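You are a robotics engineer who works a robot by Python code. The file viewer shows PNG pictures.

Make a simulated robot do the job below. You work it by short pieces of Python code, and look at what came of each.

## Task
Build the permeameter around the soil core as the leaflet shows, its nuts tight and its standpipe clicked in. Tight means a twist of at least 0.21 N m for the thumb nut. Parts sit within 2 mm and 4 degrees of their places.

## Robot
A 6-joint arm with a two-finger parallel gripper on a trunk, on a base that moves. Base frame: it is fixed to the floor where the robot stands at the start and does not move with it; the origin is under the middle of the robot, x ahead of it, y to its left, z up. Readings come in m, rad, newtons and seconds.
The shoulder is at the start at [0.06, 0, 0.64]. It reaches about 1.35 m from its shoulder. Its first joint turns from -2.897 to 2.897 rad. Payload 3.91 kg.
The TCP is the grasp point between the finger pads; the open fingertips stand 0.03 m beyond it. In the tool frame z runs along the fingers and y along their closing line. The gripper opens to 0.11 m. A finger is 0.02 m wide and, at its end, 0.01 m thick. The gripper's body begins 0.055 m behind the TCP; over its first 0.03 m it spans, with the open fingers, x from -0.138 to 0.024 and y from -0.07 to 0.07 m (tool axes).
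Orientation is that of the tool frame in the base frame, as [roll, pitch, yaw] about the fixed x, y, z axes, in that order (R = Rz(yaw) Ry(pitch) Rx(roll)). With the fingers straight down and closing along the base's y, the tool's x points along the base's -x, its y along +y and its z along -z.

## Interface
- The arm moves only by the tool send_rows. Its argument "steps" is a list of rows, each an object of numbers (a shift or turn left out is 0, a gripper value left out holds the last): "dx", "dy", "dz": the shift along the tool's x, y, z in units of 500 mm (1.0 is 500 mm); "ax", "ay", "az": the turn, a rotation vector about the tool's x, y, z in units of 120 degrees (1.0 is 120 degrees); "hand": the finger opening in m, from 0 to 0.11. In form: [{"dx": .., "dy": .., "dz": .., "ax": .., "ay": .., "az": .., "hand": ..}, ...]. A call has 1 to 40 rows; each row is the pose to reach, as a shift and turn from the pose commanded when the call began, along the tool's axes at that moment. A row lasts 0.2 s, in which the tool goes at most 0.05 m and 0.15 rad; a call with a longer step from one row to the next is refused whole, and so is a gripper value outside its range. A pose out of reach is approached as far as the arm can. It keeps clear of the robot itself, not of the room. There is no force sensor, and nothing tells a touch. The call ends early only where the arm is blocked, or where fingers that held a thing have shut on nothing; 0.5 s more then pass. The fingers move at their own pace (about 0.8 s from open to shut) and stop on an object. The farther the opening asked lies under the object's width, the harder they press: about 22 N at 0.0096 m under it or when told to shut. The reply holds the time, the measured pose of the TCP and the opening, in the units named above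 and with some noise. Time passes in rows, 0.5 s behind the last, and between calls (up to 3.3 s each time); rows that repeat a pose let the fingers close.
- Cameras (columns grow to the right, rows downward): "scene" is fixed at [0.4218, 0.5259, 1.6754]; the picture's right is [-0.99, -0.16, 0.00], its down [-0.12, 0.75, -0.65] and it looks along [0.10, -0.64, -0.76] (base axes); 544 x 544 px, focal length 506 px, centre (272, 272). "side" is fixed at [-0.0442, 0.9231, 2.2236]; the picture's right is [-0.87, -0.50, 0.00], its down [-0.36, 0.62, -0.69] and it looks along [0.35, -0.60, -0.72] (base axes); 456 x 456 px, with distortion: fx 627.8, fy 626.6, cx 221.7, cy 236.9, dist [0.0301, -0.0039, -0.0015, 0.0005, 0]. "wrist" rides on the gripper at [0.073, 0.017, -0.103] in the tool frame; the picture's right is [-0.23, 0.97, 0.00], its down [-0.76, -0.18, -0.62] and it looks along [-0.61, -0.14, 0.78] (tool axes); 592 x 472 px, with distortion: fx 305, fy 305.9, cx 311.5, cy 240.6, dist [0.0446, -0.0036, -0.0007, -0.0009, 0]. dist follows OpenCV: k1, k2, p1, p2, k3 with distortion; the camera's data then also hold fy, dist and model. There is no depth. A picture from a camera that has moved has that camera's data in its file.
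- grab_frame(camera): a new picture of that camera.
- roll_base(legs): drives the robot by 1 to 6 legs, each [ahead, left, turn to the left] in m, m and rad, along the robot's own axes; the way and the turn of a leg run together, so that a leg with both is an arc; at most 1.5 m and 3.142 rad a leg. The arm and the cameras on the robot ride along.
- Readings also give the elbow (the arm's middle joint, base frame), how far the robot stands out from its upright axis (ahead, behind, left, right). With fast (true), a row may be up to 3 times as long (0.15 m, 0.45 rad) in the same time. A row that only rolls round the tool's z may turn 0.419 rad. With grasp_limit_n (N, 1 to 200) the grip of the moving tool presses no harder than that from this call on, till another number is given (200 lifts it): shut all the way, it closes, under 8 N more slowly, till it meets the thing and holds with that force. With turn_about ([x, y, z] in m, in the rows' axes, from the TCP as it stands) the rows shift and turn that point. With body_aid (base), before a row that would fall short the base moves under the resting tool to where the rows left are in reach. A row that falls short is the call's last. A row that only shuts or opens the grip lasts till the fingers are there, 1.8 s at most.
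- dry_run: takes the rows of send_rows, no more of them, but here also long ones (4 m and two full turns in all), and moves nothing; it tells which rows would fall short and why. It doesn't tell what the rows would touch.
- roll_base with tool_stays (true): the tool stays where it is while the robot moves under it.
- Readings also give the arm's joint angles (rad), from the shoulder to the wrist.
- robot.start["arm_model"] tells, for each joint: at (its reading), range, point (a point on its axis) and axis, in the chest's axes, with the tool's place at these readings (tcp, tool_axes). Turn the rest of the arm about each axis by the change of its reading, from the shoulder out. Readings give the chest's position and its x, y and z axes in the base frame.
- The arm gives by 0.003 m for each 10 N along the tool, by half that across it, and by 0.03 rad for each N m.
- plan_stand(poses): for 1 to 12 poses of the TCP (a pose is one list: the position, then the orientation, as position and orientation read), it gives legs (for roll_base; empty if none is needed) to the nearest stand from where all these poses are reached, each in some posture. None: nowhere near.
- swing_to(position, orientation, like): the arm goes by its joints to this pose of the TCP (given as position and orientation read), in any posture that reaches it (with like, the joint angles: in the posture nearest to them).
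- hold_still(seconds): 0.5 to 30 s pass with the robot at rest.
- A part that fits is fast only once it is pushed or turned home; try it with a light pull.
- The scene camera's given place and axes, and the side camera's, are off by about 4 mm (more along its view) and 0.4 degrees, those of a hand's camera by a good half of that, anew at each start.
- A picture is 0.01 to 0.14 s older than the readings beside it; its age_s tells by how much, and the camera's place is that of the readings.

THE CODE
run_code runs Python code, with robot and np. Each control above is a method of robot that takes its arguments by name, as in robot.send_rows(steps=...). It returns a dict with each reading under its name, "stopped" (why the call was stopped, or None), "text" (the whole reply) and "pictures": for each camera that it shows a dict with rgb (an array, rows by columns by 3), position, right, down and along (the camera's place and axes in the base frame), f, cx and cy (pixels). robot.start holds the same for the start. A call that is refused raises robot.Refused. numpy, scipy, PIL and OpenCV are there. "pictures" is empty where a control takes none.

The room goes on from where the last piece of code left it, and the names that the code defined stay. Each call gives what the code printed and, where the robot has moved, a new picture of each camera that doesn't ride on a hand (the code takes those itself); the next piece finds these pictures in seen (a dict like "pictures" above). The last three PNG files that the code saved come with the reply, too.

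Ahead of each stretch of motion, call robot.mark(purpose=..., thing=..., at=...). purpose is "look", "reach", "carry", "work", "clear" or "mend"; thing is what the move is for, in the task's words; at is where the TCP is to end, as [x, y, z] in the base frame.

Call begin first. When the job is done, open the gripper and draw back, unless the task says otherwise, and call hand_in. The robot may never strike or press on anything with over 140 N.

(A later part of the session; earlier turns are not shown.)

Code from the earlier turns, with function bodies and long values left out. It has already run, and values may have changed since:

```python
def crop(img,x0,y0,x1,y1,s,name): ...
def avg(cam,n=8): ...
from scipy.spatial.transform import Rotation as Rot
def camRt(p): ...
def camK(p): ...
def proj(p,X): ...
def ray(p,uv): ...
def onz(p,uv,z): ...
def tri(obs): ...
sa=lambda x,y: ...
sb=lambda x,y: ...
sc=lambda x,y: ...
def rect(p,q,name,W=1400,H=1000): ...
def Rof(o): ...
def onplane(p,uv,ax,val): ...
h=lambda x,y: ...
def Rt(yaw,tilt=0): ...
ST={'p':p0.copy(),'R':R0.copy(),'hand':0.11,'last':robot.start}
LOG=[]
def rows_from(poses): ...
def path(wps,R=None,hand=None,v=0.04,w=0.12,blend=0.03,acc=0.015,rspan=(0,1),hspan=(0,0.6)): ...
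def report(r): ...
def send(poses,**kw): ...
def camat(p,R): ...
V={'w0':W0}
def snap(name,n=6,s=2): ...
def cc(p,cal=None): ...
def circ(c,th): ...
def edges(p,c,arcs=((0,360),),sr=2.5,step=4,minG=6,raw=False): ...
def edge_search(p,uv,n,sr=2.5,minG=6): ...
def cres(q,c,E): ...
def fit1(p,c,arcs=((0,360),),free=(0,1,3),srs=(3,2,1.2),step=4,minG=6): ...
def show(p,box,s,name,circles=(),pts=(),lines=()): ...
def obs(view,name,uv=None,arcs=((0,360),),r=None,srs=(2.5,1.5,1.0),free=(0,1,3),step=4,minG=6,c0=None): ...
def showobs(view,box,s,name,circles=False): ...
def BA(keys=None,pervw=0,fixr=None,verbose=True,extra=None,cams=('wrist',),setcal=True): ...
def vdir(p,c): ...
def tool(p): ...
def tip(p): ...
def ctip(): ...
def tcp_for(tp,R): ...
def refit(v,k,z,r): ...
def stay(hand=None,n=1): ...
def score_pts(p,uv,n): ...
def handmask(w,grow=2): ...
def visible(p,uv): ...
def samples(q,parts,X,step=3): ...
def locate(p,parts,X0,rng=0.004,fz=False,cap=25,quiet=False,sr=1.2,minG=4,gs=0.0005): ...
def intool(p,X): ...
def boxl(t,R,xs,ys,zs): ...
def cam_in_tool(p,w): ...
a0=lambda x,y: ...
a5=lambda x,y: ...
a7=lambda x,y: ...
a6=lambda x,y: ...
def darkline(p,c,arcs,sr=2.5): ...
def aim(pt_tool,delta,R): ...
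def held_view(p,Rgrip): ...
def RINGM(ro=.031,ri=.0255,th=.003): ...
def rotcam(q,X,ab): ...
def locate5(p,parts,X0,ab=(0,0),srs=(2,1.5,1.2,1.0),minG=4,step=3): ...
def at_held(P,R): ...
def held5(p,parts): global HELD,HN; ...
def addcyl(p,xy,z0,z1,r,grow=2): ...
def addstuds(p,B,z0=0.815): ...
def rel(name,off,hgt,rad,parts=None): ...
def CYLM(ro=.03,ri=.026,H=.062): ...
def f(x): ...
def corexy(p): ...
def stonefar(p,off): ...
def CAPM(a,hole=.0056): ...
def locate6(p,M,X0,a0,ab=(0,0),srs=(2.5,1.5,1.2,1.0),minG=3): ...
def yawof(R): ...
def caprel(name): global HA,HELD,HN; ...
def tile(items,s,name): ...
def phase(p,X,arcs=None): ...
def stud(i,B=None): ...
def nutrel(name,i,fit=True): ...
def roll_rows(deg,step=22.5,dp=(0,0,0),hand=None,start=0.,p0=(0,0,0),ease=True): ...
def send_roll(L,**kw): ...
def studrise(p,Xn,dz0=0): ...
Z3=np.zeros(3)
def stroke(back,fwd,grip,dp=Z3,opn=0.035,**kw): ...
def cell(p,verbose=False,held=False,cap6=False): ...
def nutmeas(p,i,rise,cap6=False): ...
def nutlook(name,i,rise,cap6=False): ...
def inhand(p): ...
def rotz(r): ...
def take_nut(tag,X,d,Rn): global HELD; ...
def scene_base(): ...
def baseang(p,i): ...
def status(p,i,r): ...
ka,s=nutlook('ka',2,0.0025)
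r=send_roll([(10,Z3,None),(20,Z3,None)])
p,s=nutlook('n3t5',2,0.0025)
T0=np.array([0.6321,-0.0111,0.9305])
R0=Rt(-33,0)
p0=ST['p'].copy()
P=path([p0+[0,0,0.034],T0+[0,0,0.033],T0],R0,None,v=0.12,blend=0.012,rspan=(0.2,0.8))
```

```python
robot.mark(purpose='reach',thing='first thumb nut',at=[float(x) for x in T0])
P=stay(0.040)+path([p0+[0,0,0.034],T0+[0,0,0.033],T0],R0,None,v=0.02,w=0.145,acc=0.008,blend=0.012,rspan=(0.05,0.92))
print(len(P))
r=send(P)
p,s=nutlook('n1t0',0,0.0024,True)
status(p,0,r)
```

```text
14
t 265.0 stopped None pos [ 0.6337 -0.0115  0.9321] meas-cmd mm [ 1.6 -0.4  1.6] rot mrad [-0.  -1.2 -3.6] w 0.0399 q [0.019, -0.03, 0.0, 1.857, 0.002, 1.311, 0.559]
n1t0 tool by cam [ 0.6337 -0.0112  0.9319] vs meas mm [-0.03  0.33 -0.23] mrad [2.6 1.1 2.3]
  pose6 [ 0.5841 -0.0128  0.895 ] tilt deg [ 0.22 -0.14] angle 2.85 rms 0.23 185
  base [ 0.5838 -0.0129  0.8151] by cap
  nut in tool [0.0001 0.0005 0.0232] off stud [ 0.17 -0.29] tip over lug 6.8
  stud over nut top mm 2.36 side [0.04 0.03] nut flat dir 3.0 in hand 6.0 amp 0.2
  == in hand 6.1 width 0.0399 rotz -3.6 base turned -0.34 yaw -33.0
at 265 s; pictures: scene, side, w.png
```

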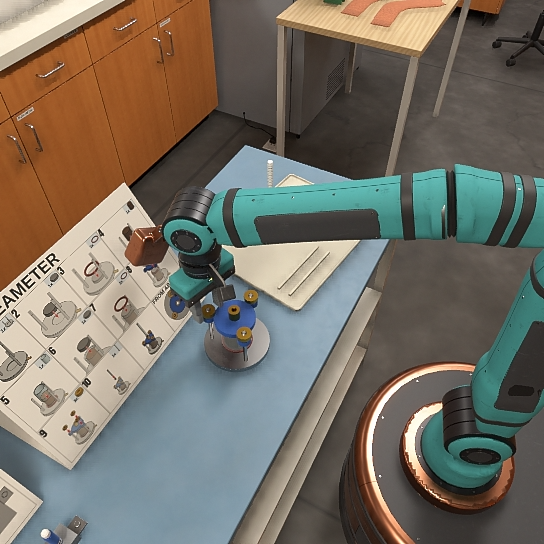

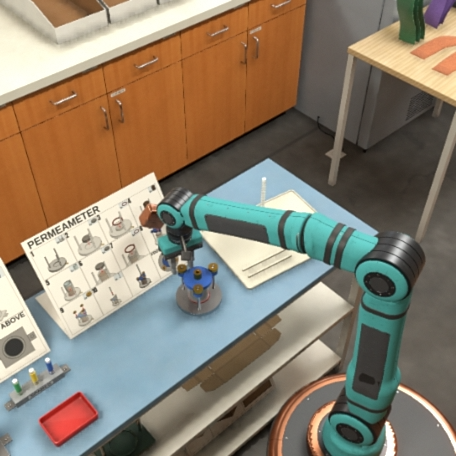

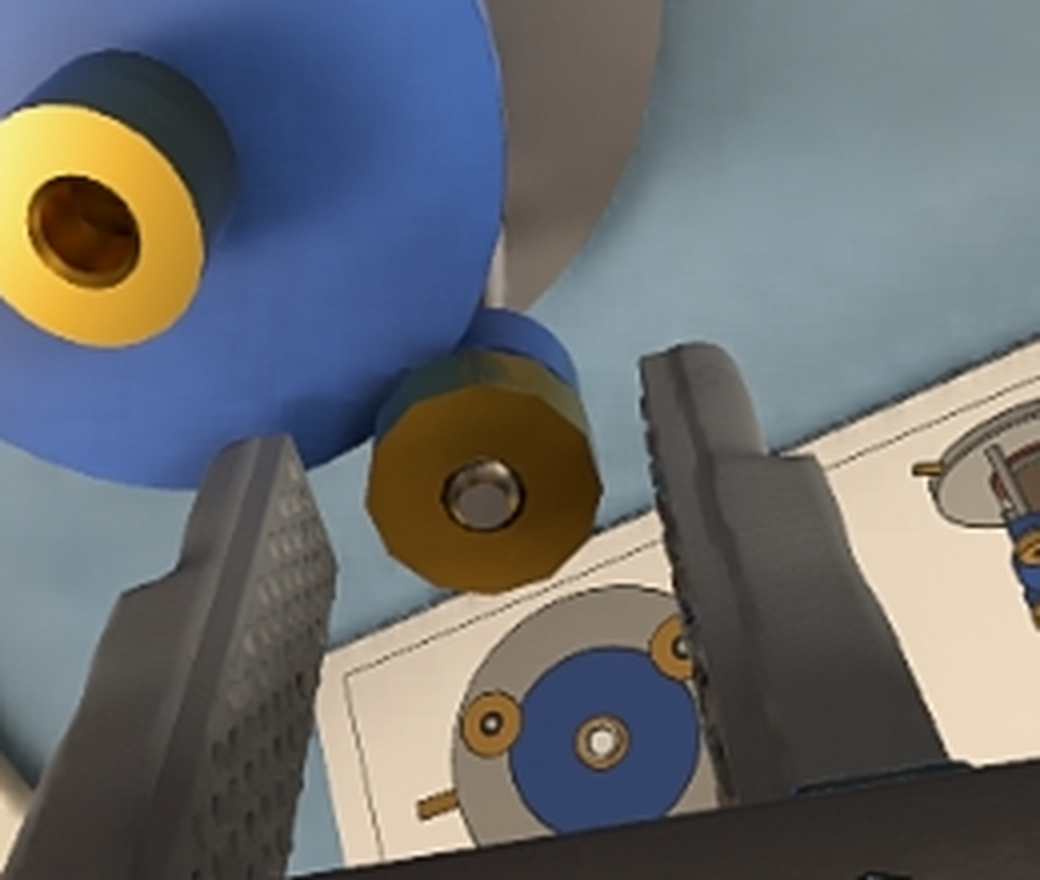

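```python
dp=np.array([0,0,-0.002])
robot.mark(purpose='work',thing='first thumb nut',at=[float(x) for x in ST['p']+dp])
r=send_roll([(1,dp,None),(1,dp,0.013),(9,dp,None),(20,dp,None),(31,dp,None),(41,dp,None)])
p,s=nutlook('n1t1',0,0.0025,True)
status(p,0,r)
```

```text
t 266.9 stopped None pos [ 0.633  -0.0098  0.9308] meas-cmd mm [0.9 1.3 2.3] rot mrad [-2.4  1.   6.9] w 0.0253 q [0.019, -0.028, 0.0, 1.857, -0.002, 1.309, 1.267]
n1t1 tool by cam [ 0.6333 -0.0107  0.9299] vs meas mm [ 0.26 -0.85 -0.88] mrad [ 3.4 -0.8  1.7]
  pose6 [ 0.5834 -0.0131  0.8945] tilt deg [-0.91 -0.05] angle 2.85 rms 0.29 171
  cap off [ 0.19 -0.54 79.74]
  base [ 0.5832 -0.0126  0.8148] by plate
  nut in tool [ 0.0001 -0.0001  0.0217] off stud [ 0.02 -0.52] tip over lug 5.2
  stud over nut top mm 2.42 side [-0.05 -0.  ] nut flat dir 25.8 in hand 9.3 amp 0.15
  == in hand 9.4 width 0.0253 rotz 6.9 base turned -0.60 yaw -74.0
at 267 s; pictures: scene, side, w.png
```

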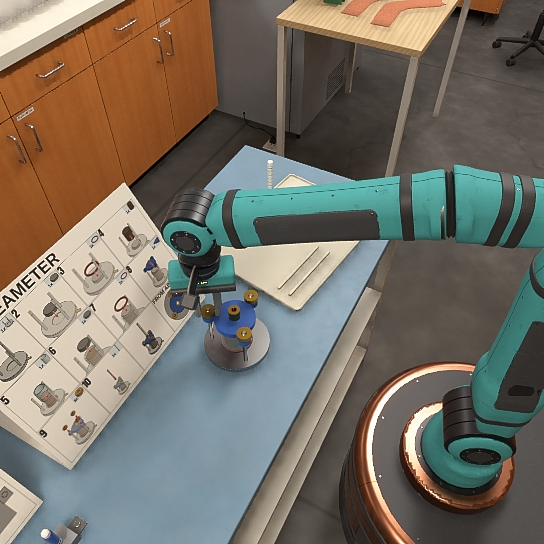

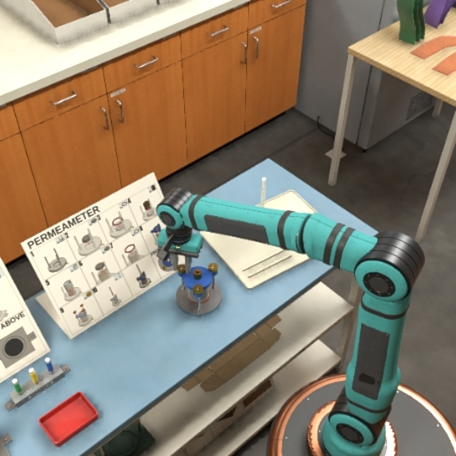

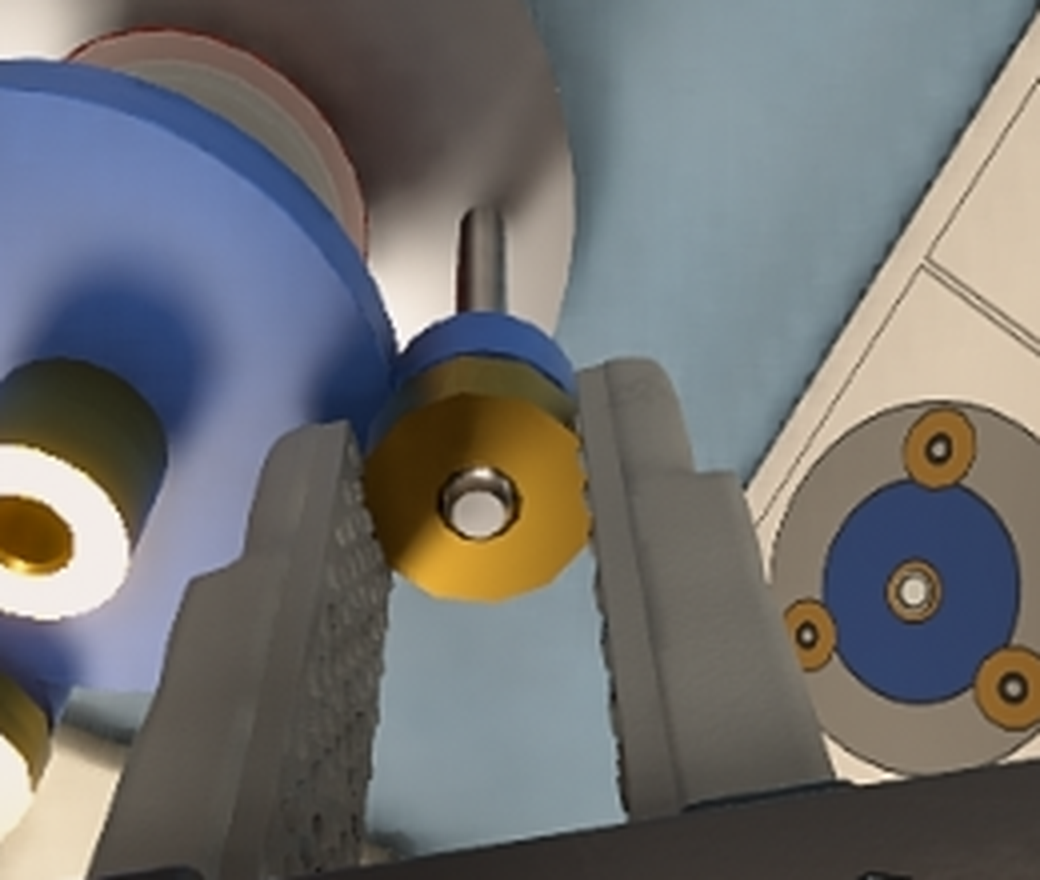

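```python
r=send_roll([(9,Z3,None),(18,Z3,None)])
p,s=nutlook('n1t2',0,0.0025,True)
status(p,0,r)
```

```text
t 267.7 stopped None pos [ 0.6322 -0.0127  0.9305] meas-cmd mm [ 0.1 -1.6  2. ] rot mrad [2.  0.5 6.1] w 0.0269 q [0.023, -0.026, 0.0, 1.857, 0.002, 1.311, 1.576]
n1t2 tool by cam [ 0.633  -0.0126  0.93  ] vs meas mm [ 0.8   0.11 -0.47] mrad [1.2 2.6 1.8]
  pose6 [ 0.5831 -0.0131  0.895 ] tilt deg [-0.59 -0.13] angle 2.85 rms 0.25 143
  cap off [ 0.37 -0.36 79.83]
  base [ 0.5827 -0.0127  0.8152] by plate
  nut in tool [ 0.0019 -0.0001  0.0214] off stud [ 0.2  -0.51] tip over lug 4.9
  stud over nut top mm 2.27 side [-0.06  0.02] nut flat dir 20.4 in hand -8.0 amp 0.18
  == in hand -8.0 width 0.0269 rotz 6.1 base turned -0.60 yaw -92.0
at 268 s; pictures: scene, side, w.png
```

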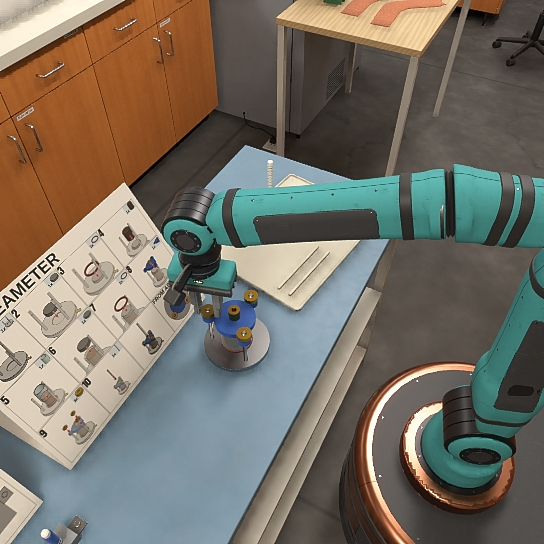

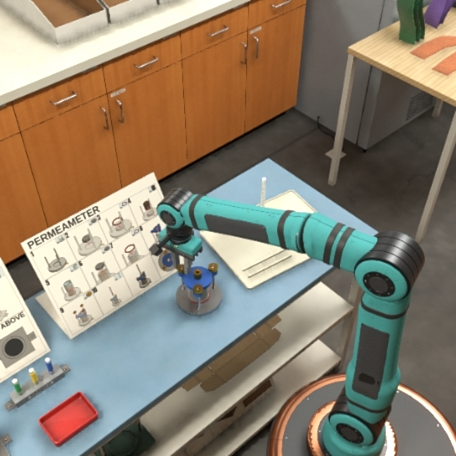

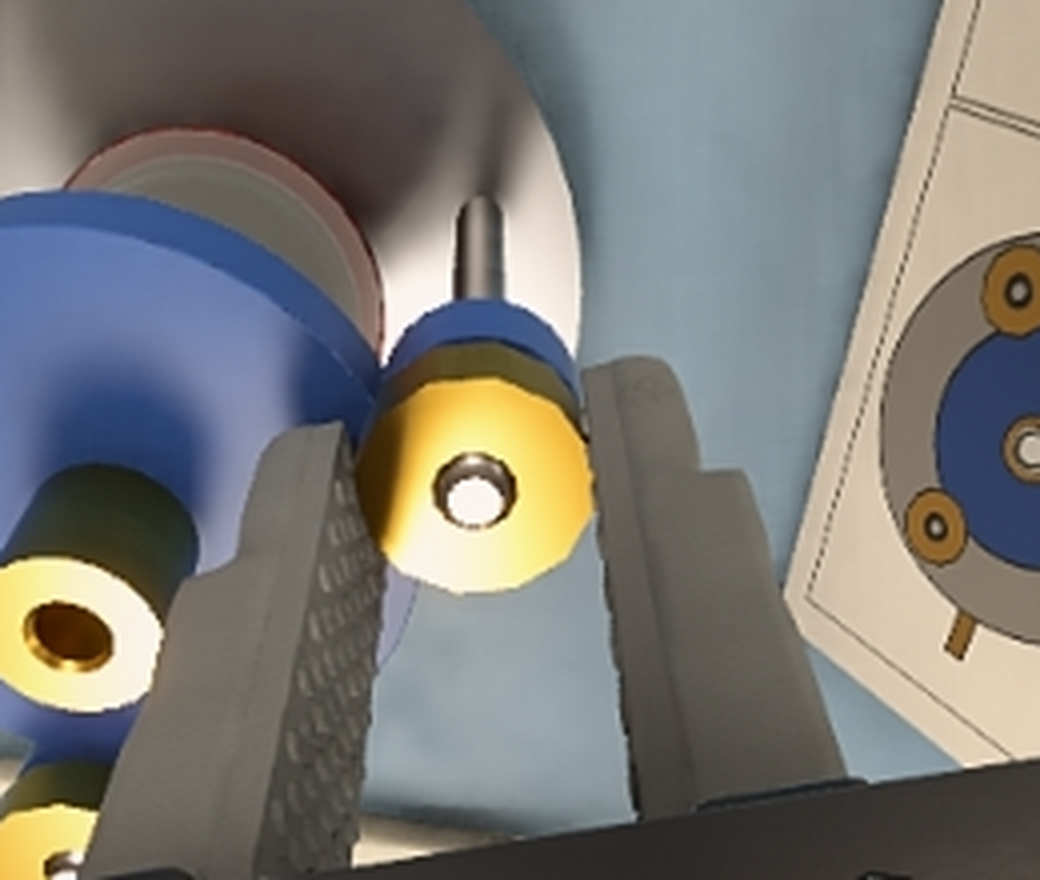

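```python
T1=np.array([0.5603,-0.0585,0.9290]); R1=Rt(-38,0); p0=ST['p'].copy()
robot.mark(purpose='reach',thing='second thumb nut',at=[float(x) for x in T1])
P=stay(0.040)+path([p0+[0,0,0.034],T1+[0,0,0.034],T1],R1,None,v=0.02,w=0.145,acc=0.008,blend=0.012,rspan=(0.05,0.92))
print(len(P))
r=send(P)
p,s=nutlook('n2t0',1,0.0024,True)
status(p,1,r)
```

```text
11
t 270.6 stopped None pos [ 0.5607 -0.058   0.9296] meas-cmd mm [0.4 0.5 0.6] rot mrad [ 0.2 -4.  -4.4] w 0.0398 q [0.115, -0.143, 0.0, 1.976, 0.002, 1.304, 0.552]
n2t0 tool by cam [ 0.5615 -0.058   0.9292] vs meas mm [ 0.77  0.03 -0.41] mrad [1.7 1.9 3. ]
  pose6 [ 0.5834 -0.0133  0.8947] tilt deg [-0.06  0.39] angle 2.85 rms 0.24 174
  base [ 0.5835 -0.0133  0.8144] by cap
  nut in tool [ 0.0009 -0.0007  0.0211] off stud [-0.35 -0.14] tip over lug 4.7
  stud over nut top mm 2.5 side [0.01 0.01] nut flat dir 28.4 in hand 6.5 amp 0.18
  == in hand 6.5 width 0.0398 rotz -4.4 base turned -0.28 yaw -38.0
at 271 s; pictures: scene, side, w.png
```

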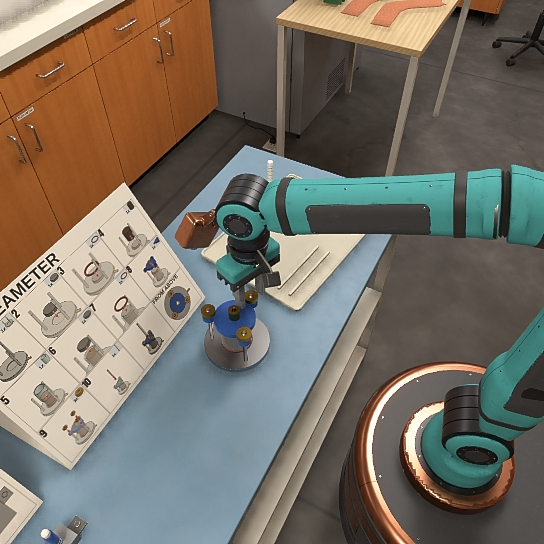

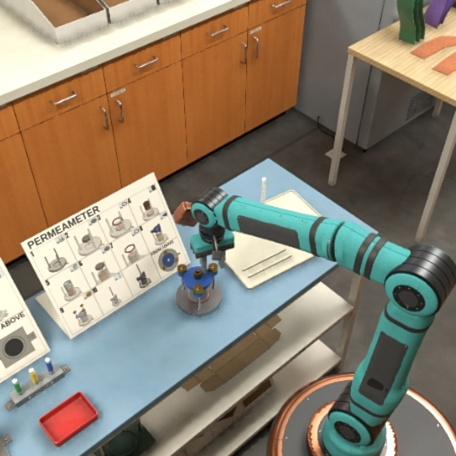

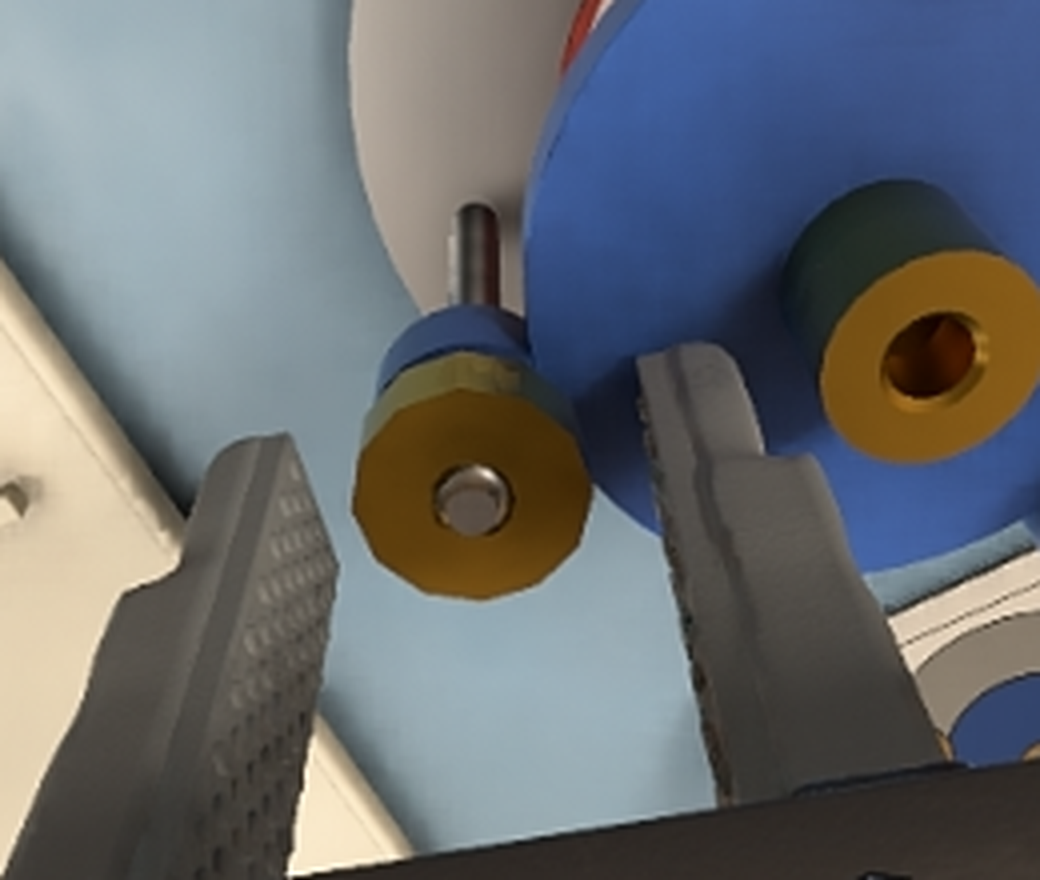

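```python
robot.mark(purpose='work',thing='second thumb nut',at=[float(x) for x in ST['p']])
r=send_roll([(0,Z3,0.013),(8,Z3,None),(19,Z3,None),(30,Z3,None),(41,Z3,None),(50,Z3,None)])
p,s=nutlook('n2t1',1,0.0025,True)
status(p,1,r)
```

```text
t 272.6 stopped None pos [ 0.561  -0.0598  0.93  ] meas-cmd mm [ 0.7 -1.3  1. ] rot mrad [-1.3  6.5 10.3] w 0.026 q [0.119, -0.14, 0.0, 1.972, 0.0, 1.312, 1.407]
n2t1 tool by cam [ 0.5614 -0.0606  0.9296] vs meas mm [ 0.43 -0.76 -0.44] mrad [ 2.7 -1.5  1.6]
  pose6 [ 0.5845 -0.0139  0.8949] tilt deg [0.04 0.  ] angle 2.85 rms 0.14 170
  base [ 0.5842 -0.0139  0.8151] by cap
  nut in tool [ 0.002  -0.0002  0.021 ] off stud [-0.4 -0.1] tip over lug 4.5
  stud over nut top mm 2.39 side [-0.09  0.02] nut flat dir 16.5 in hand 13.8 amp 0.2
  == in hand 14.0 width 0.0260 rotz 10.3 base turned -0.35 yaw -88.0
at 273 s; pictures: scene, side, w.png
```

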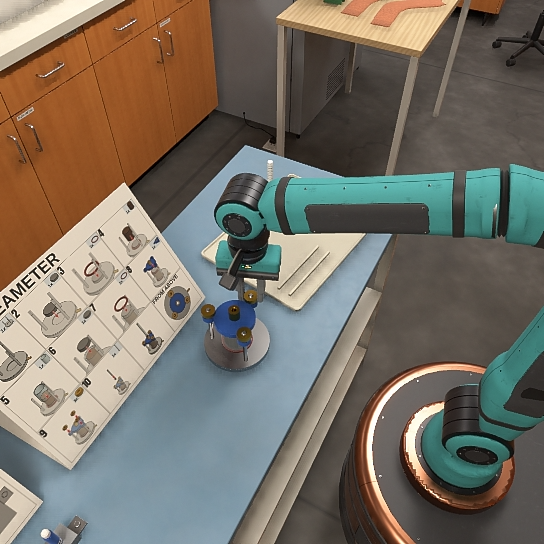

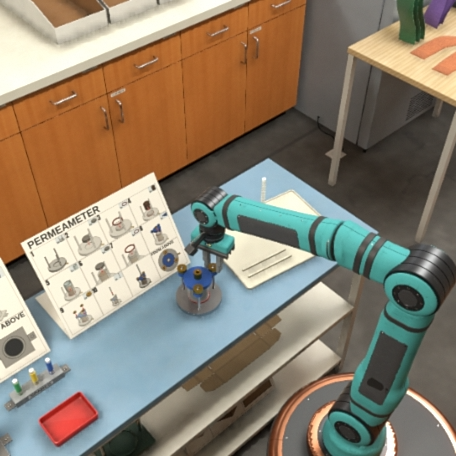

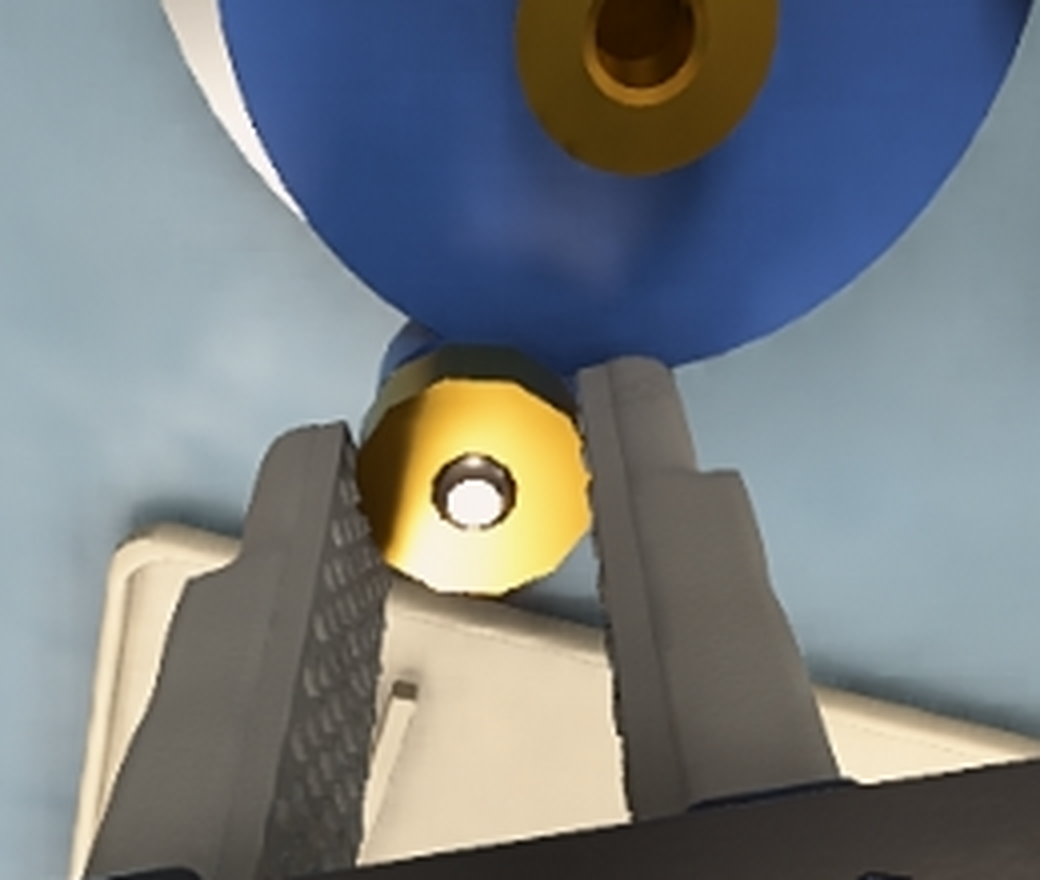

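```python
prev=None
for (pp,RR,rr) in LOG[-48:]:
    Rm=Rot.from_euler('xyz',rr['orientation']).as_matrix()
    rv=Rot.from_matrix(Rm@RR.T).as_rotvec()*1e3
    q=rr['joint angles']
    print('t %.1f yaw %.1f w %.4f rot'%(rr['time_s'],yawof(RR),rr['width']),np.round(rv,1),'dpos',np.round((np.array(rr['position'])-pp)*1e3,1),'q6+q1+yaw %.1f'%((q[6]+q[0]+np.radians(yawof(RR)))*1e3), np.round(pp,3))
```

```text
t 120.1 yaw 165.0 w 0.0258 rot [-1.8 -0.6 -2.2] dpos [ 0.2 -0.9  4.8] q6+q1+yaw 0.8 [ 0.632 -0.011  0.931]
t 122.4 yaw 3.0 w 0.0253 rot [-2.6 -0.1  1.2] dpos [ 1.  -0.6  2.8] q6+q1+yaw -2.6 [ 0.632 -0.011  0.931]
t 124.6 yaw -168.0 w 0.0253 rot [-6.5  3.7  1.6] dpos [0.5 0.1 2.7] q6+q1+yaw -0.2 [ 0.632 -0.011  0.931]
t 132.7 yaw -168.0 w 0.0255 rot [-7.3  2.6 -9.4] dpos [-0.7 -0.2 -0.5] q6+q1+yaw 9.8 [ 0.632 -0.011  0.931]
t 140.8 yaw -168.0 w 0.0254 rot [-6.9  0.6 -7.4] dpos [ 0.8 -0.   0.2] q6+q1+yaw 7.8 [ 0.632 -0.011  0.931]
t 147.0 yaw 12.0 w 0.0254 rot [-2.3 -1.5 -6.8] dpos [1.3 0.2 0.1] q6+q1+yaw 6.4 [ 0.632 -0.011  0.931]
t 148.4 yaw -78.0 w 0.0254 rot [-2.1  0.2 -4.2] dpos [ 2.1 -0.9  0.7] q6+q1+yaw 4.6 [ 0.632 -0.011  0.931]
t 149.8 yaw -168.0 w 0.0254 rot [-3.3 -1.7 -5.4] dpos [-0.1 -0.4 -0.7] q6+q1+yaw 7.8 [ 0.632 -0.011  0.931]
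t 155.3 yaw 42.0 w 0.0254 rot [ 2.2 -3.4  0.6] dpos [0.7 0.8 2.2] q6+q1+yaw -2.0 [ 0.632 -0.011  0.931]
t 156.4 yaw -3.0 w 0.0254 rot [ 1.4 -3.1 -0.2] dpos [0.8 0.4 2. ] q6+q1+yaw -0.4 [ 0.632 -0.011  0.931]
t 157.4 yaw -48.0 w 0.0254 rot [-2.6 -3.1 -4.8] dpos [ 0.7 -0.3  1.2] q6+q1+yaw 5.2 [ 0.632 -0.011  0.931]
t 158.5 yaw -93.0 w 0.0254 rot [-7.  -0.2  0.6] dpos [ 0.4 -0.2  1.1] q6+q1+yaw -0.2 [ 0.632 -0.011  0.931]
t 160.1 yaw -168.0 w 0.0254 rot [-3.7  0.2 -6.4] dpos [0.8 0.1 2.3] q6+q1+yaw 8.8 [ 0.632 -0.011  0.931]
t 161.9 yaw -33.0 w 0.0254 rot [-6.6  1.9 -7.6] dpos [1.3 0.2 2.7] q6+q1+yaw 8.0 [ 0.632 -0.011  0.931]
t 162.9 yaw -33.0 w 0.0405 rot [-5.8  1.4  0.4] dpos [0.6 1.1 1.1] q6+q1+yaw 0.0 [ 0.632 -0.011  0.931]
t 169.3 yaw 121.0 w 0.0405 rot [ 0.6 -5.  -3.3] dpos [0.6 1.5 2.1] q6+q1+yaw 2.8 [ 0.637 -0.288  0.863]
t 170.4 yaw 121.0 w 0.0405 rot [ 1.7 -6.7 -3.2] dpos [1.6 1.4 3.1] q6+q1+yaw 2.8 [ 0.637 -0.289  0.839]
t 171.5 yaw 121.0 w 0.0255 rot [-5.5 -2.6 -3.3] dpos [ 2.  -0.2  2.2] q6+q1+yaw 5.8 [ 0.636 -0.289  0.839]
t 175.2 yaw 160.0 w 0.0254 rot [-3.2 -4.1 -6.9] dpos [ 1.1  0.  -0. ] q6+q1+yaw 7.5 [ 0.56  -0.059  0.952]
t 176.7 yaw 160.0 w 0.0255 rot [-2.3 -4.5 -6.9] dpos [1.6 1.3 2.4] q6+q1+yaw 7.5 [ 0.56  -0.059  0.933]
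t 180.4 yaw -173.0 w 0.0254 rot [ 2.1 -3.8  2.8] dpos [0.9 1.2 1.6] q6+q1+yaw -3.4 [ 0.56  -0.059  0.933]
t 188.1 yaw -173.0 w 0.0257 rot [-2.1  3.8 -1.2] dpos [ 1.5  0.8 -0.1] q6+q1+yaw 1.6 [ 0.56  -0.059  0.932]
t 196.4 yaw -173.0 w 0.0254 rot [-2.1  3.8 -3.2] dpos [ 1.3  0.  -0.9] q6+q1+yaw 3.6 [ 0.56  -0.059  0.931]
t 204.2 yaw -173.0 w 0.0254 rot [-2.1 -4.3 -7.2] dpos [0.5 0.2 2.5] q6+q1+yaw 6.6 [ 0.56  -0.059  0.931]
t 210.3 yaw 7.0 w 0.0254 rot [-1.1  3.9 -5.6] dpos [-1.7  0.2  2. ] q6+q1+yaw 5.2 [ 0.56  -0.059  0.931]
t 211.5 yaw 7.0 w 0.0405 rot [ 0.9 -3.9 -4.6] dpos [ 1.6 -0.5  1.7] q6+q1+yaw 5.2 [ 0.56  -0.059  0.931]
t 215.0 yaw 85.0 w 0.0405 rot [ 2.2  2.4 -2.9] dpos [-1.  -0.4  1.6] q6+q1+yaw -0.5 [ 0.417 -0.333  0.863]
t 216.1 yaw 85.0 w 0.0405 rot [ 2.2  2.4 -2.9] dpos [ 0.3 -1.4  1.3] q6+q1+yaw 0.5 [ 0.419 -0.333  0.839]
t 216.9 yaw 85.0 w 0.0255 rot [-0.4 -4.6 -2.9] dpos [ 2.1 -0.7  2. ] q6+q1+yaw -0.5 [ 0.418 -0.333  0.84 ]
t 220.5 yaw 170.0 w 0.0255 rot [ 1.6 -0.3  1.5] dpos [0.2 1.  0.8] q6+q1+yaw -1.9 [0.555 0.027 0.952]
t 222.2 yaw 170.0 w 0.0257 rot [0.9 1.9 1.5] dpos [1.  0.5 5.2] q6+q1+yaw -1.9 [0.556 0.027 0.931]
t 225.9 yaw -163.0 w 0.0255 rot [-0.4 -4.3  1.3] dpos [2.1 1.3 2.7] q6+q1+yaw -3.9 [0.556 0.027 0.931]
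t 233.6 yaw -163.0 w 0.0256 rot [ 0.  -2.1 -3.7] dpos [0.9 2.3 0.2] q6+q1+yaw 1.1 [0.556 0.027 0.931]
t 241.3 yaw -163.0 w 0.0255 rot [-1.8  0.5 -6.7] dpos [-0.1  1.6 -0.4] q6+q1+yaw 5.1 [0.556 0.027 0.93 ]
t 249.0 yaw -163.0 w 0.0255 rot [ 2.1 -1.5 -4.7] dpos [0.  1.9 0.2] q6+q1+yaw 3.1 [0.556 0.027 0.929]
t 255.1 yaw 17.0 w 0.0257 rot [-2.3  9.7 -5.1] dpos [0.  1.2 0.4] q6+q1+yaw 4.7 [0.556 0.027 0.929]
t 255.7 yaw -3.0 w 0.0256 rot [ 3.1  8.8 -2.2] dpos [0.  1.6 0.4] q6+q1+yaw -0.4 [0.556 0.027 0.929]
t 256.4 yaw -23.0 w 0.0253 rot [1.3 1.6 1.8] dpos [-0.2  3.8  0.7] q6+q1+yaw -1.4 [0.556 0.027 0.929]
t 257.1 yaw -43.0 w 0.0268 rot [0.9 1.9 2.9] dpos [2.  1.3 0.8] q6+q1+yaw -3.5 [0.556 0.027 0.929]
t 258.1 yaw -58.0 w 0.0272 rot [-3.4 -0.2 -0.3] dpos [2.1 0.2 0.4] q6+q1+yaw 3.7 [0.556 0.027 0.929]
t 258.8 yaw -76.0 w 0.0260 rot [-4.   3.7 -7.1] dpos [0.8 0.  0.2] q6+q1+yaw 6.5 [0.556 0.027 0.929]
t 260.2 yaw -91.0 w 0.0253 rot [-5.  -0.5  5.7] dpos [-0.3  1.4  0.7] q6+q1+yaw -4.2 [0.556 0.027 0.929]
t 261.1 yaw -111.0 w 0.0269 rot [-5.   3.6  1.7] dpos [-1.4 -0.6  2.2] q6+q1+yaw -2.3 [0.556 0.027 0.929]
t 265.0 yaw -33.0 w 0.0399 rot [-0.  -1.2 -3.6] dpos [ 1.6 -0.4  1.6] q6+q1+yaw 2.0 [ 0.632 -0.011  0.93 ]
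t 266.9 yaw -74.0 w 0.0253 rot [-2.4  1.   6.9] dpos [0.9 1.3 2.3] q6+q1+yaw -5.5 [ 0.632 -0.011  0.928]
t 267.7 yaw -92.0 w 0.0269 rot [2.  0.5 6.1] dpos [ 0.1 -1.6  2. ] q6+q1+yaw -6.7 [ 0.632 -0.011  0.928]
t 270.6 yaw -38.0 w 0.0398 rot [ 0.2 -4.  -4.4] dpos [0.4 0.5 0.6] q6+q1+yaw 3.8 [ 0.56  -0.058  0.929]
t 272.6 yaw -88.0 w 0.0260 rot [-1.3  6.5 10.3] dpos [ 0.7 -1.3  1. ] q6+q1+yaw -9.9 [ 0.56  -0.058  0.929]
at 273 s; pictures: none, as the robot has not moved
```

```python
T2=np.array([0.5560,0.0275,0.9290]); R2=Rt(-90,0); p0=ST['p'].copy()
robot.mark(purpose='reach',thing='third thumb nut',at=[float(x) for x in T2])
P=stay(0.040)+path([p0+[0,0,0.034],T2+[0,0,0.034],T2],R2,None,v=0.02,w=0.145,acc=0.008,blend=0.012,rspan=(0.05,0.92))
print(len(P))
r=send(P)
p,s=nutlook('n3t6',2,0.0024,True)
status(p,2,r)
```

```text
11
t 275.7 stopped None pos [0.556  0.0273 0.9308] meas-cmd mm [ 0.  -0.2  1.8] rot mrad [-3.  -0.6 -4.8] w 0.0401 q [-0.058, -0.155, 0.0, 1.986, -0.005, 1.311, 1.632]
n3t6 tool by cam [0.5564 0.0262 0.9298] vs meas mm [ 0.44 -1.05 -1.  ] mrad [ 1.5 -0.1  4.4]
  pose6 [ 0.5839 -0.0136  0.8957] tilt deg [0.7  0.03] angle 2.85 rms 0.33 66
  cap off [ 0.22  0.13 79.76]
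  base [ 0.5837 -0.0138  0.8159] by plate
  nut in tool [0.0019 0.0002 0.0203] off stud [ 0.16 -0.04] tip over lug 3.9
  stud over nut top mm 2.28 side [ 0.05 -0.01] nut flat dir 7.8 in hand 7.8 amp 0.17
  == in hand 7.8 width 0.0401 rotz -4.8 base turned -0.13 yaw -90.0
at 276 s; pictures: scene, side, w.png
```

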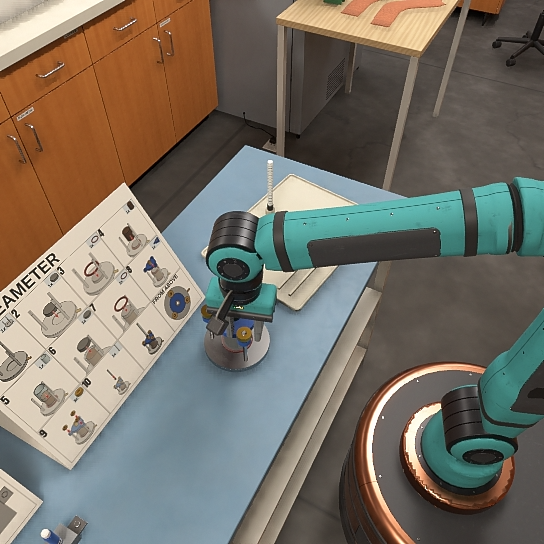

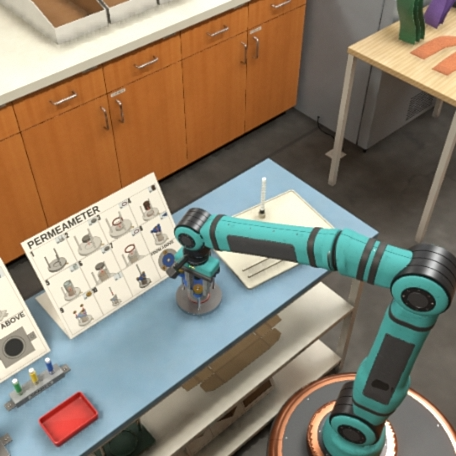

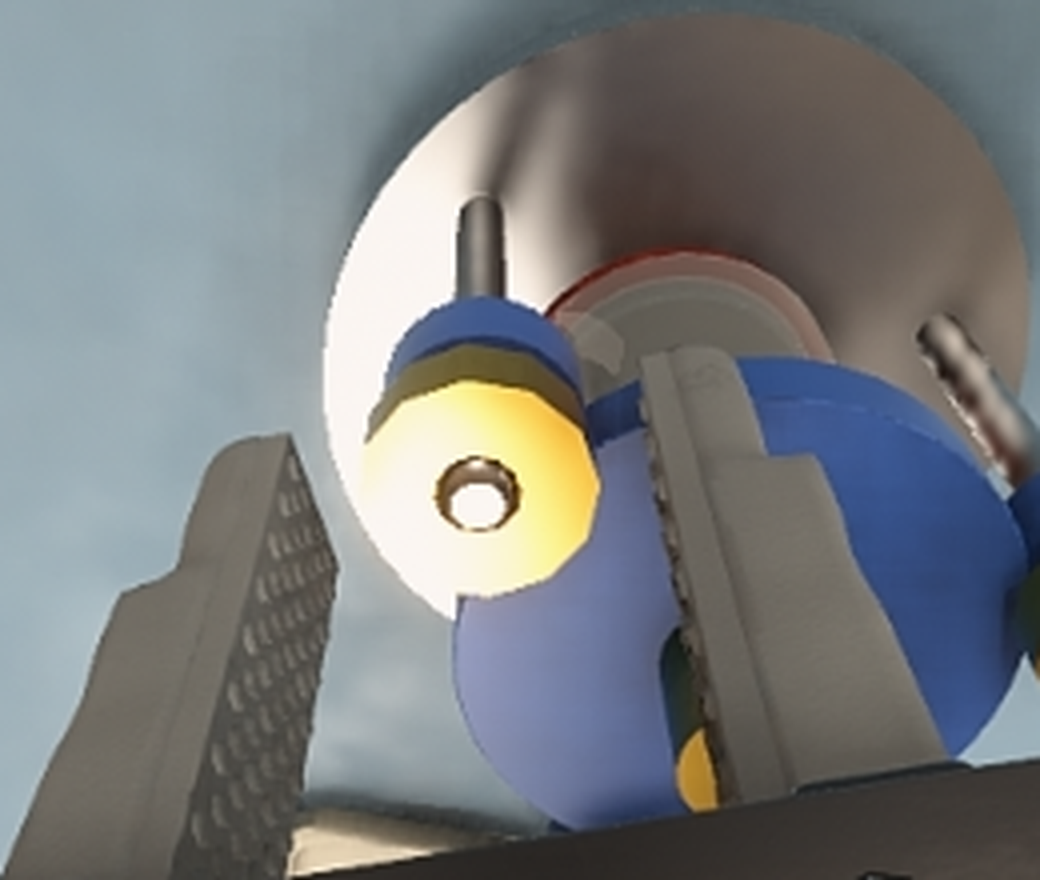

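```python
robot.mark(purpose='work',thing='third thumb nut',at=[float(x) for x in ST['p']])
r=send_roll([(0,Z3,0.013),(3,Z3,None),(7,Z3,None),(10,Z3,None)])
p,s=nutlook('n3t7',2,0.0025,True)
status(p,2,r)
```

```text
t 277.2 stopped None pos [0.5559 0.0275 0.9307] meas-cmd mm [-0.1  0.   1.7] rot mrad [-3.4 -2.   5.7] w 0.0264 q [-0.058, -0.155, 0.0, 1.986, -0.003, 1.309, 1.799]
n3t7 tool by cam [0.5578 0.0268 0.9297] vs meas mm [ 1.9  -0.72 -0.98] mrad [ 2.1 -0.3  1.6]
  pose6 [ 0.5855 -0.0147  0.8942] tilt deg [ 0.19 -0.27] angle 2.85 rms 0.27 88
  cap off [ 0.38 -1.29 78.05]
  base [ 0.5852 -0.0134  0.8162] by plate
  nut in tool [ 0.0019 -0.      0.02  ] off stud [0.2  0.09] tip over lug 3.5
  stud over nut top mm 2.26 side [ 0.01 -0.01] nut flat dir 6.2 in hand -14.2 amp 0.2
  == in hand -14.2 width 0.0264 rotz 5.7 base turned -0.25 yaw -100.0
at 277 s; pictures: scene, side, w.png
```

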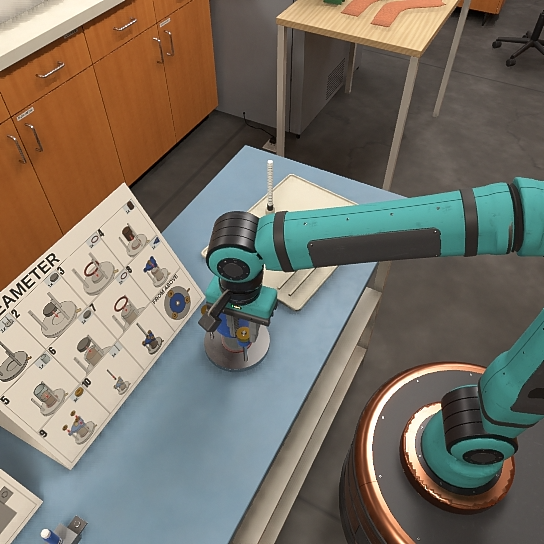

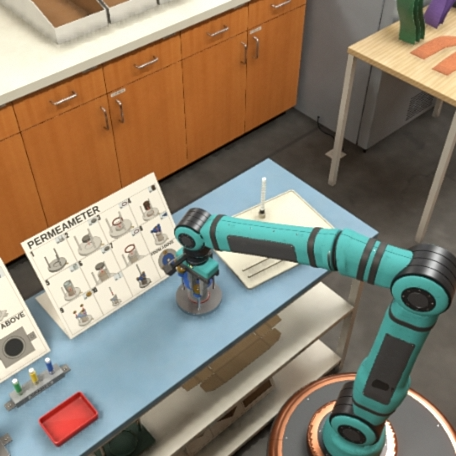

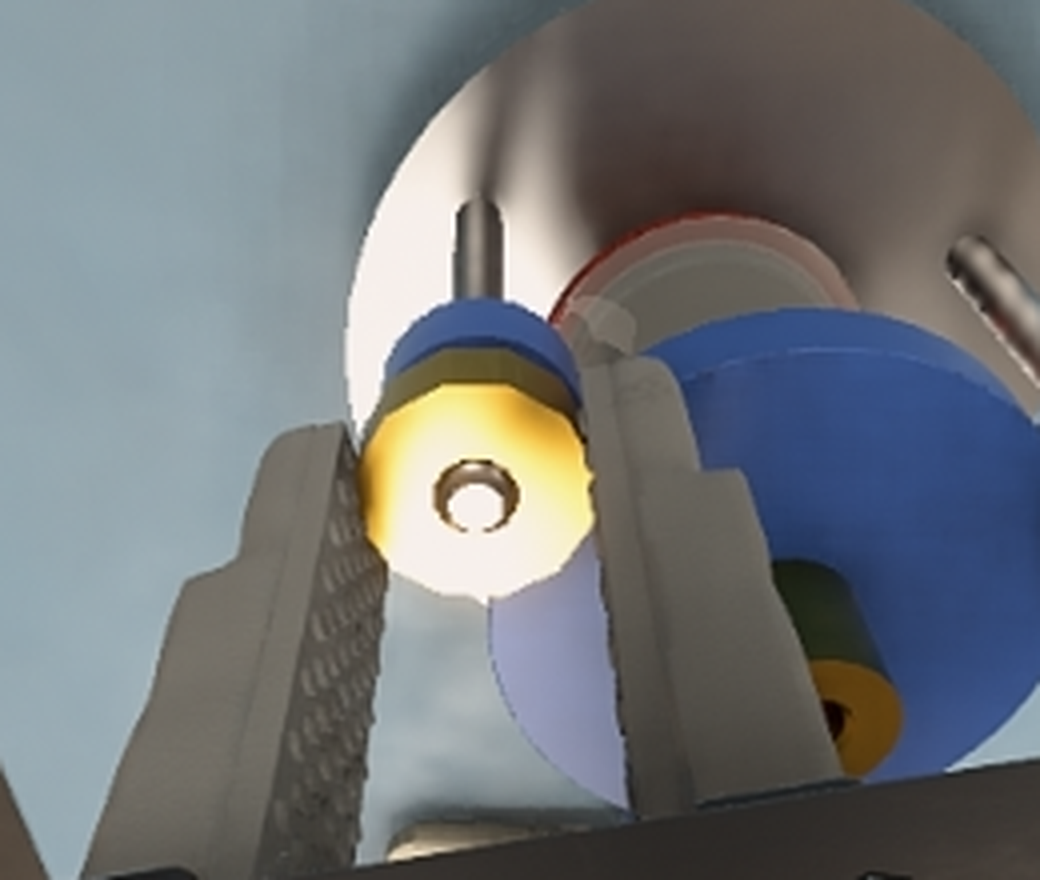

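```python
print(list(V.keys()))
ps=avg('scene',8); ps['kind']='scene'; pd=avg('side',8); pd['kind']='side'
crop(ps['rgb'],240,150,300,230,12,'a.png'); crop(pd['rgb'],235,165,290,230,14,'b.png')
for k in V:
    try:
        uv=proj(cc(V[k]),np.array([[0.580,-0.402,0.81],[0.580,-0.402,0.966]]))
        ok=[(0<u[0]<592 and 0<u[1]<300) for u in uv]
        if any(ok): print(k,np.round(uv).tolist(),np.round(cc(V[k])['position'],3))
    except Exception as e: print(k,e); break
```

```text
['w0', 'w1', 'S0', 'D0', 'w2', 'w3', 'w4', 'w5', 'w6', 'w7', 'w8', 'w9', 'wa', 'wb', 'wc', 'wd', 'we', 'wf', 'wg', 'wh', 'wi', 'wj', 'wk', 'wl', 'wm', 'wn', 'wo', 'wp', 'wq', 'wr', 'ws', 'wt', 'wu', 'wv', 'ww', 'wx', 'wy', 'wz', 'x1', 'x2', 'x3', 'x4', 'x5', 'x6', 'x7', 'x8', 'y1', 'y2', 'y3', 'y4', 'y5', 'y6', 'z1', 'z2', 'z3', 'z4', 'z5', 'z6', 'z7', 'z8', 'z9', 'n1', 'n2', 'n3', 'n4', 'n5', 'n6', 'n7', 'n8', 'n9', 'na', 'nb', 'nc', 'nd', 'ne', 'nf', 'ng', 'ng1', 'ng2', 'ng3', 'nh', 'ni', 'm1', 'm2a', 'm2b', 'm3', 'm4', 'm5', 'm60', 'm61', 'm62', 'm7', 'k1', 'k2a', 'k2b', 'k3', 'k4', 'k5', 'k60', 'k61', 'k62', 'k7', 'k71', 'k72', 'k73', 'k8', 'k9', 'ka', 'n3t5', 'n1t0', 'n1t1', 'n1t2', 'n2t0', 'n2t1', 'n3t6', 'n3t7']
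w0 [[415.0, 247.0], [450.0, 329.0]] [ 0.231 -0.494  1.193]
w1 [[228.0, 212.0], [177.0, 311.0]] [ 0.429 -0.264  1.129]
S0 [[270.0, 212.0], [270.0, 161.0]] [0.423 0.527 1.677]
D0 [[262.0, 215.0], [264.0, 178.0]] [-0.043  0.924  2.224]
w2 [[67.0, 225.0], [-411.0, 527.0]] [ 0.51  -0.21   0.997]
w3 [[18.0, 248.0], [-654.0, 691.0]] [ 0.513 -0.205  0.958]
w4 [[47.0, 216.0], [-688.0, 653.0]] [ 0.528 -0.231  0.97 ]
w5 [[24.0, 233.0], [730.0, 30.0]] [ 0.527 -0.232  0.952]
w9 [[-310.0, 269.0], [486.0, 185.0]] [0.52  0.001 0.964]
wk [[228.0, 47.0], [54.0, 159.0]] [ 0.537 -0.369  1.022]
wl [[192.0, 66.0], [-201.0, 455.0]] [ 0.536 -0.366  0.962]
wm [[191.0, 64.0], [-316.0, 491.0]] [ 0.536 -0.365  0.963]
x2 [[177.0, 262.0], [-38.0, 667.0]] [ 0.456 -0.287  0.965]
x3 [[167.0, 281.0], [-118.0, 816.0]] [ 0.456 -0.286  0.946]
x4 [[166.0, 288.0], [-131.0, 856.0]] [ 0.455 -0.287  0.943]
y3 [[13508.0, 17882.0], [106.0, 47.0]] [ 0.536 -0.067  1.059]
z1 [[221.0, 237.0], [112.0, 515.0]] [ 0.453 -0.494  0.994]
z2 [[204.0, 271.0], [6.0, 749.0]] [ 0.453 -0.492  0.955]
z3 [[204.0, 271.0], [6.0, 750.0]] [ 0.452 -0.492  0.953]
z8 [[20.0, 19.0], [-95790.0, -44348.0]] [ 0.523 -0.053  1.033]
k1 [[-49.0, 140.0], [355.0, 222.0]] [ 0.392 -0.404  0.966]
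at 277 s; pictures: a.png, b.png
```

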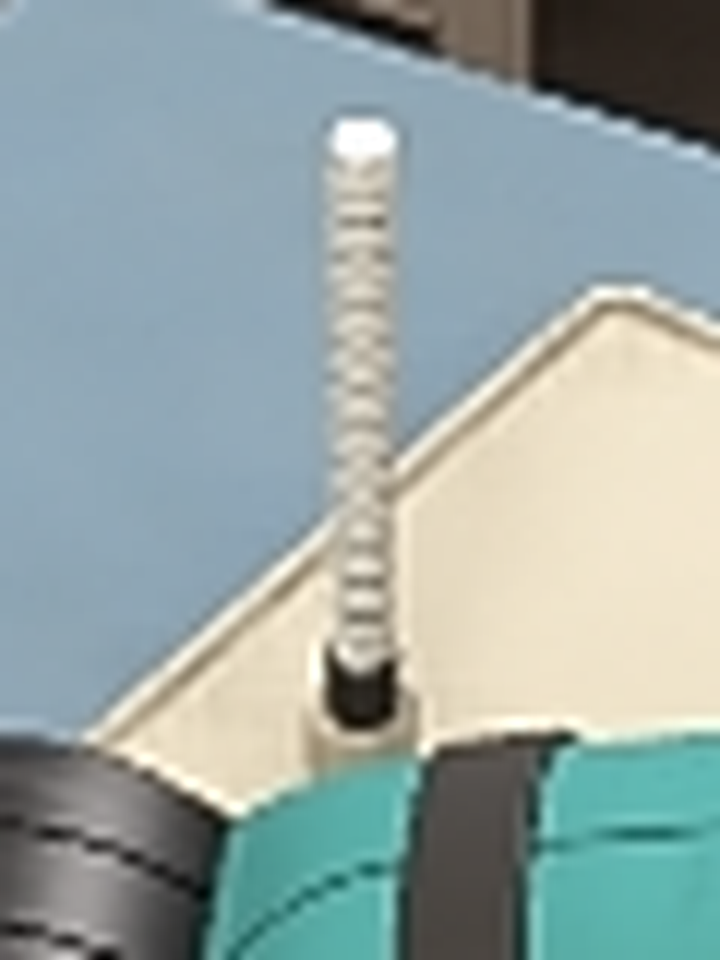

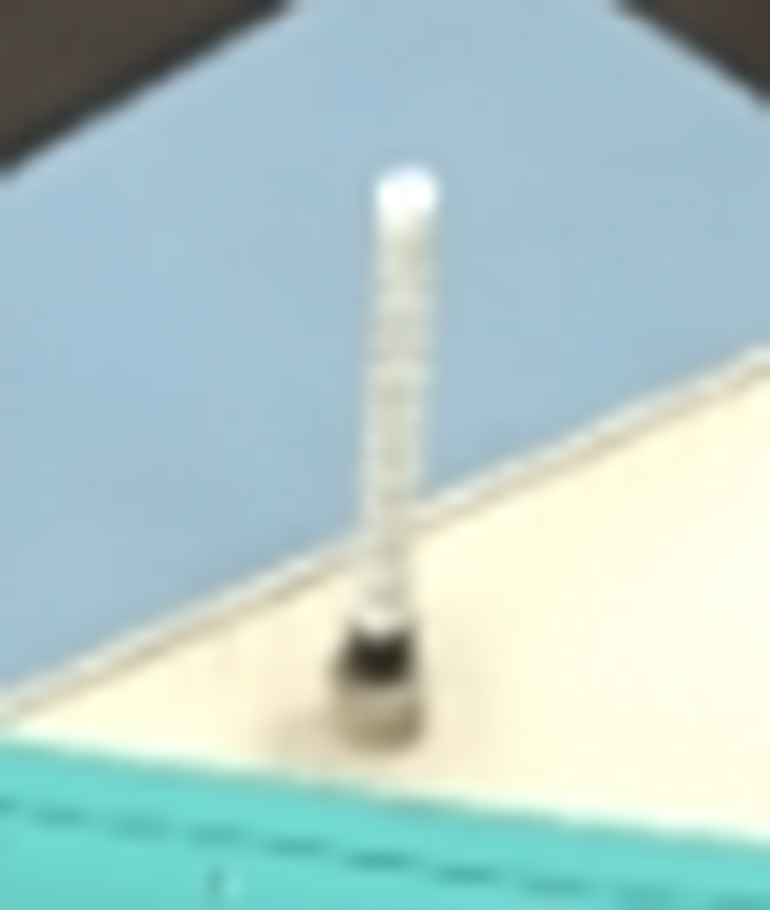

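```python
SPX=np.array([0.580,-0.402])
C=[(SPX[0],SPX[1],z,r) for z,r in ((0.805,0.011),(0.822,0.011),(0.824,0.008),(0.838,0.008),(0.838,0.006),(0.966,0.006))]
show(V['wk'],(20,10,280,200),4,'a.png',circles=C)
show(V['wl'],(90,20,240,150),7,'b.png',circles=C)
show(V['z1'],(150,200,270,330),7,'c.png',circles=C)
```

```text
at 277 s; pictures: a.png, b.png, c.png
```

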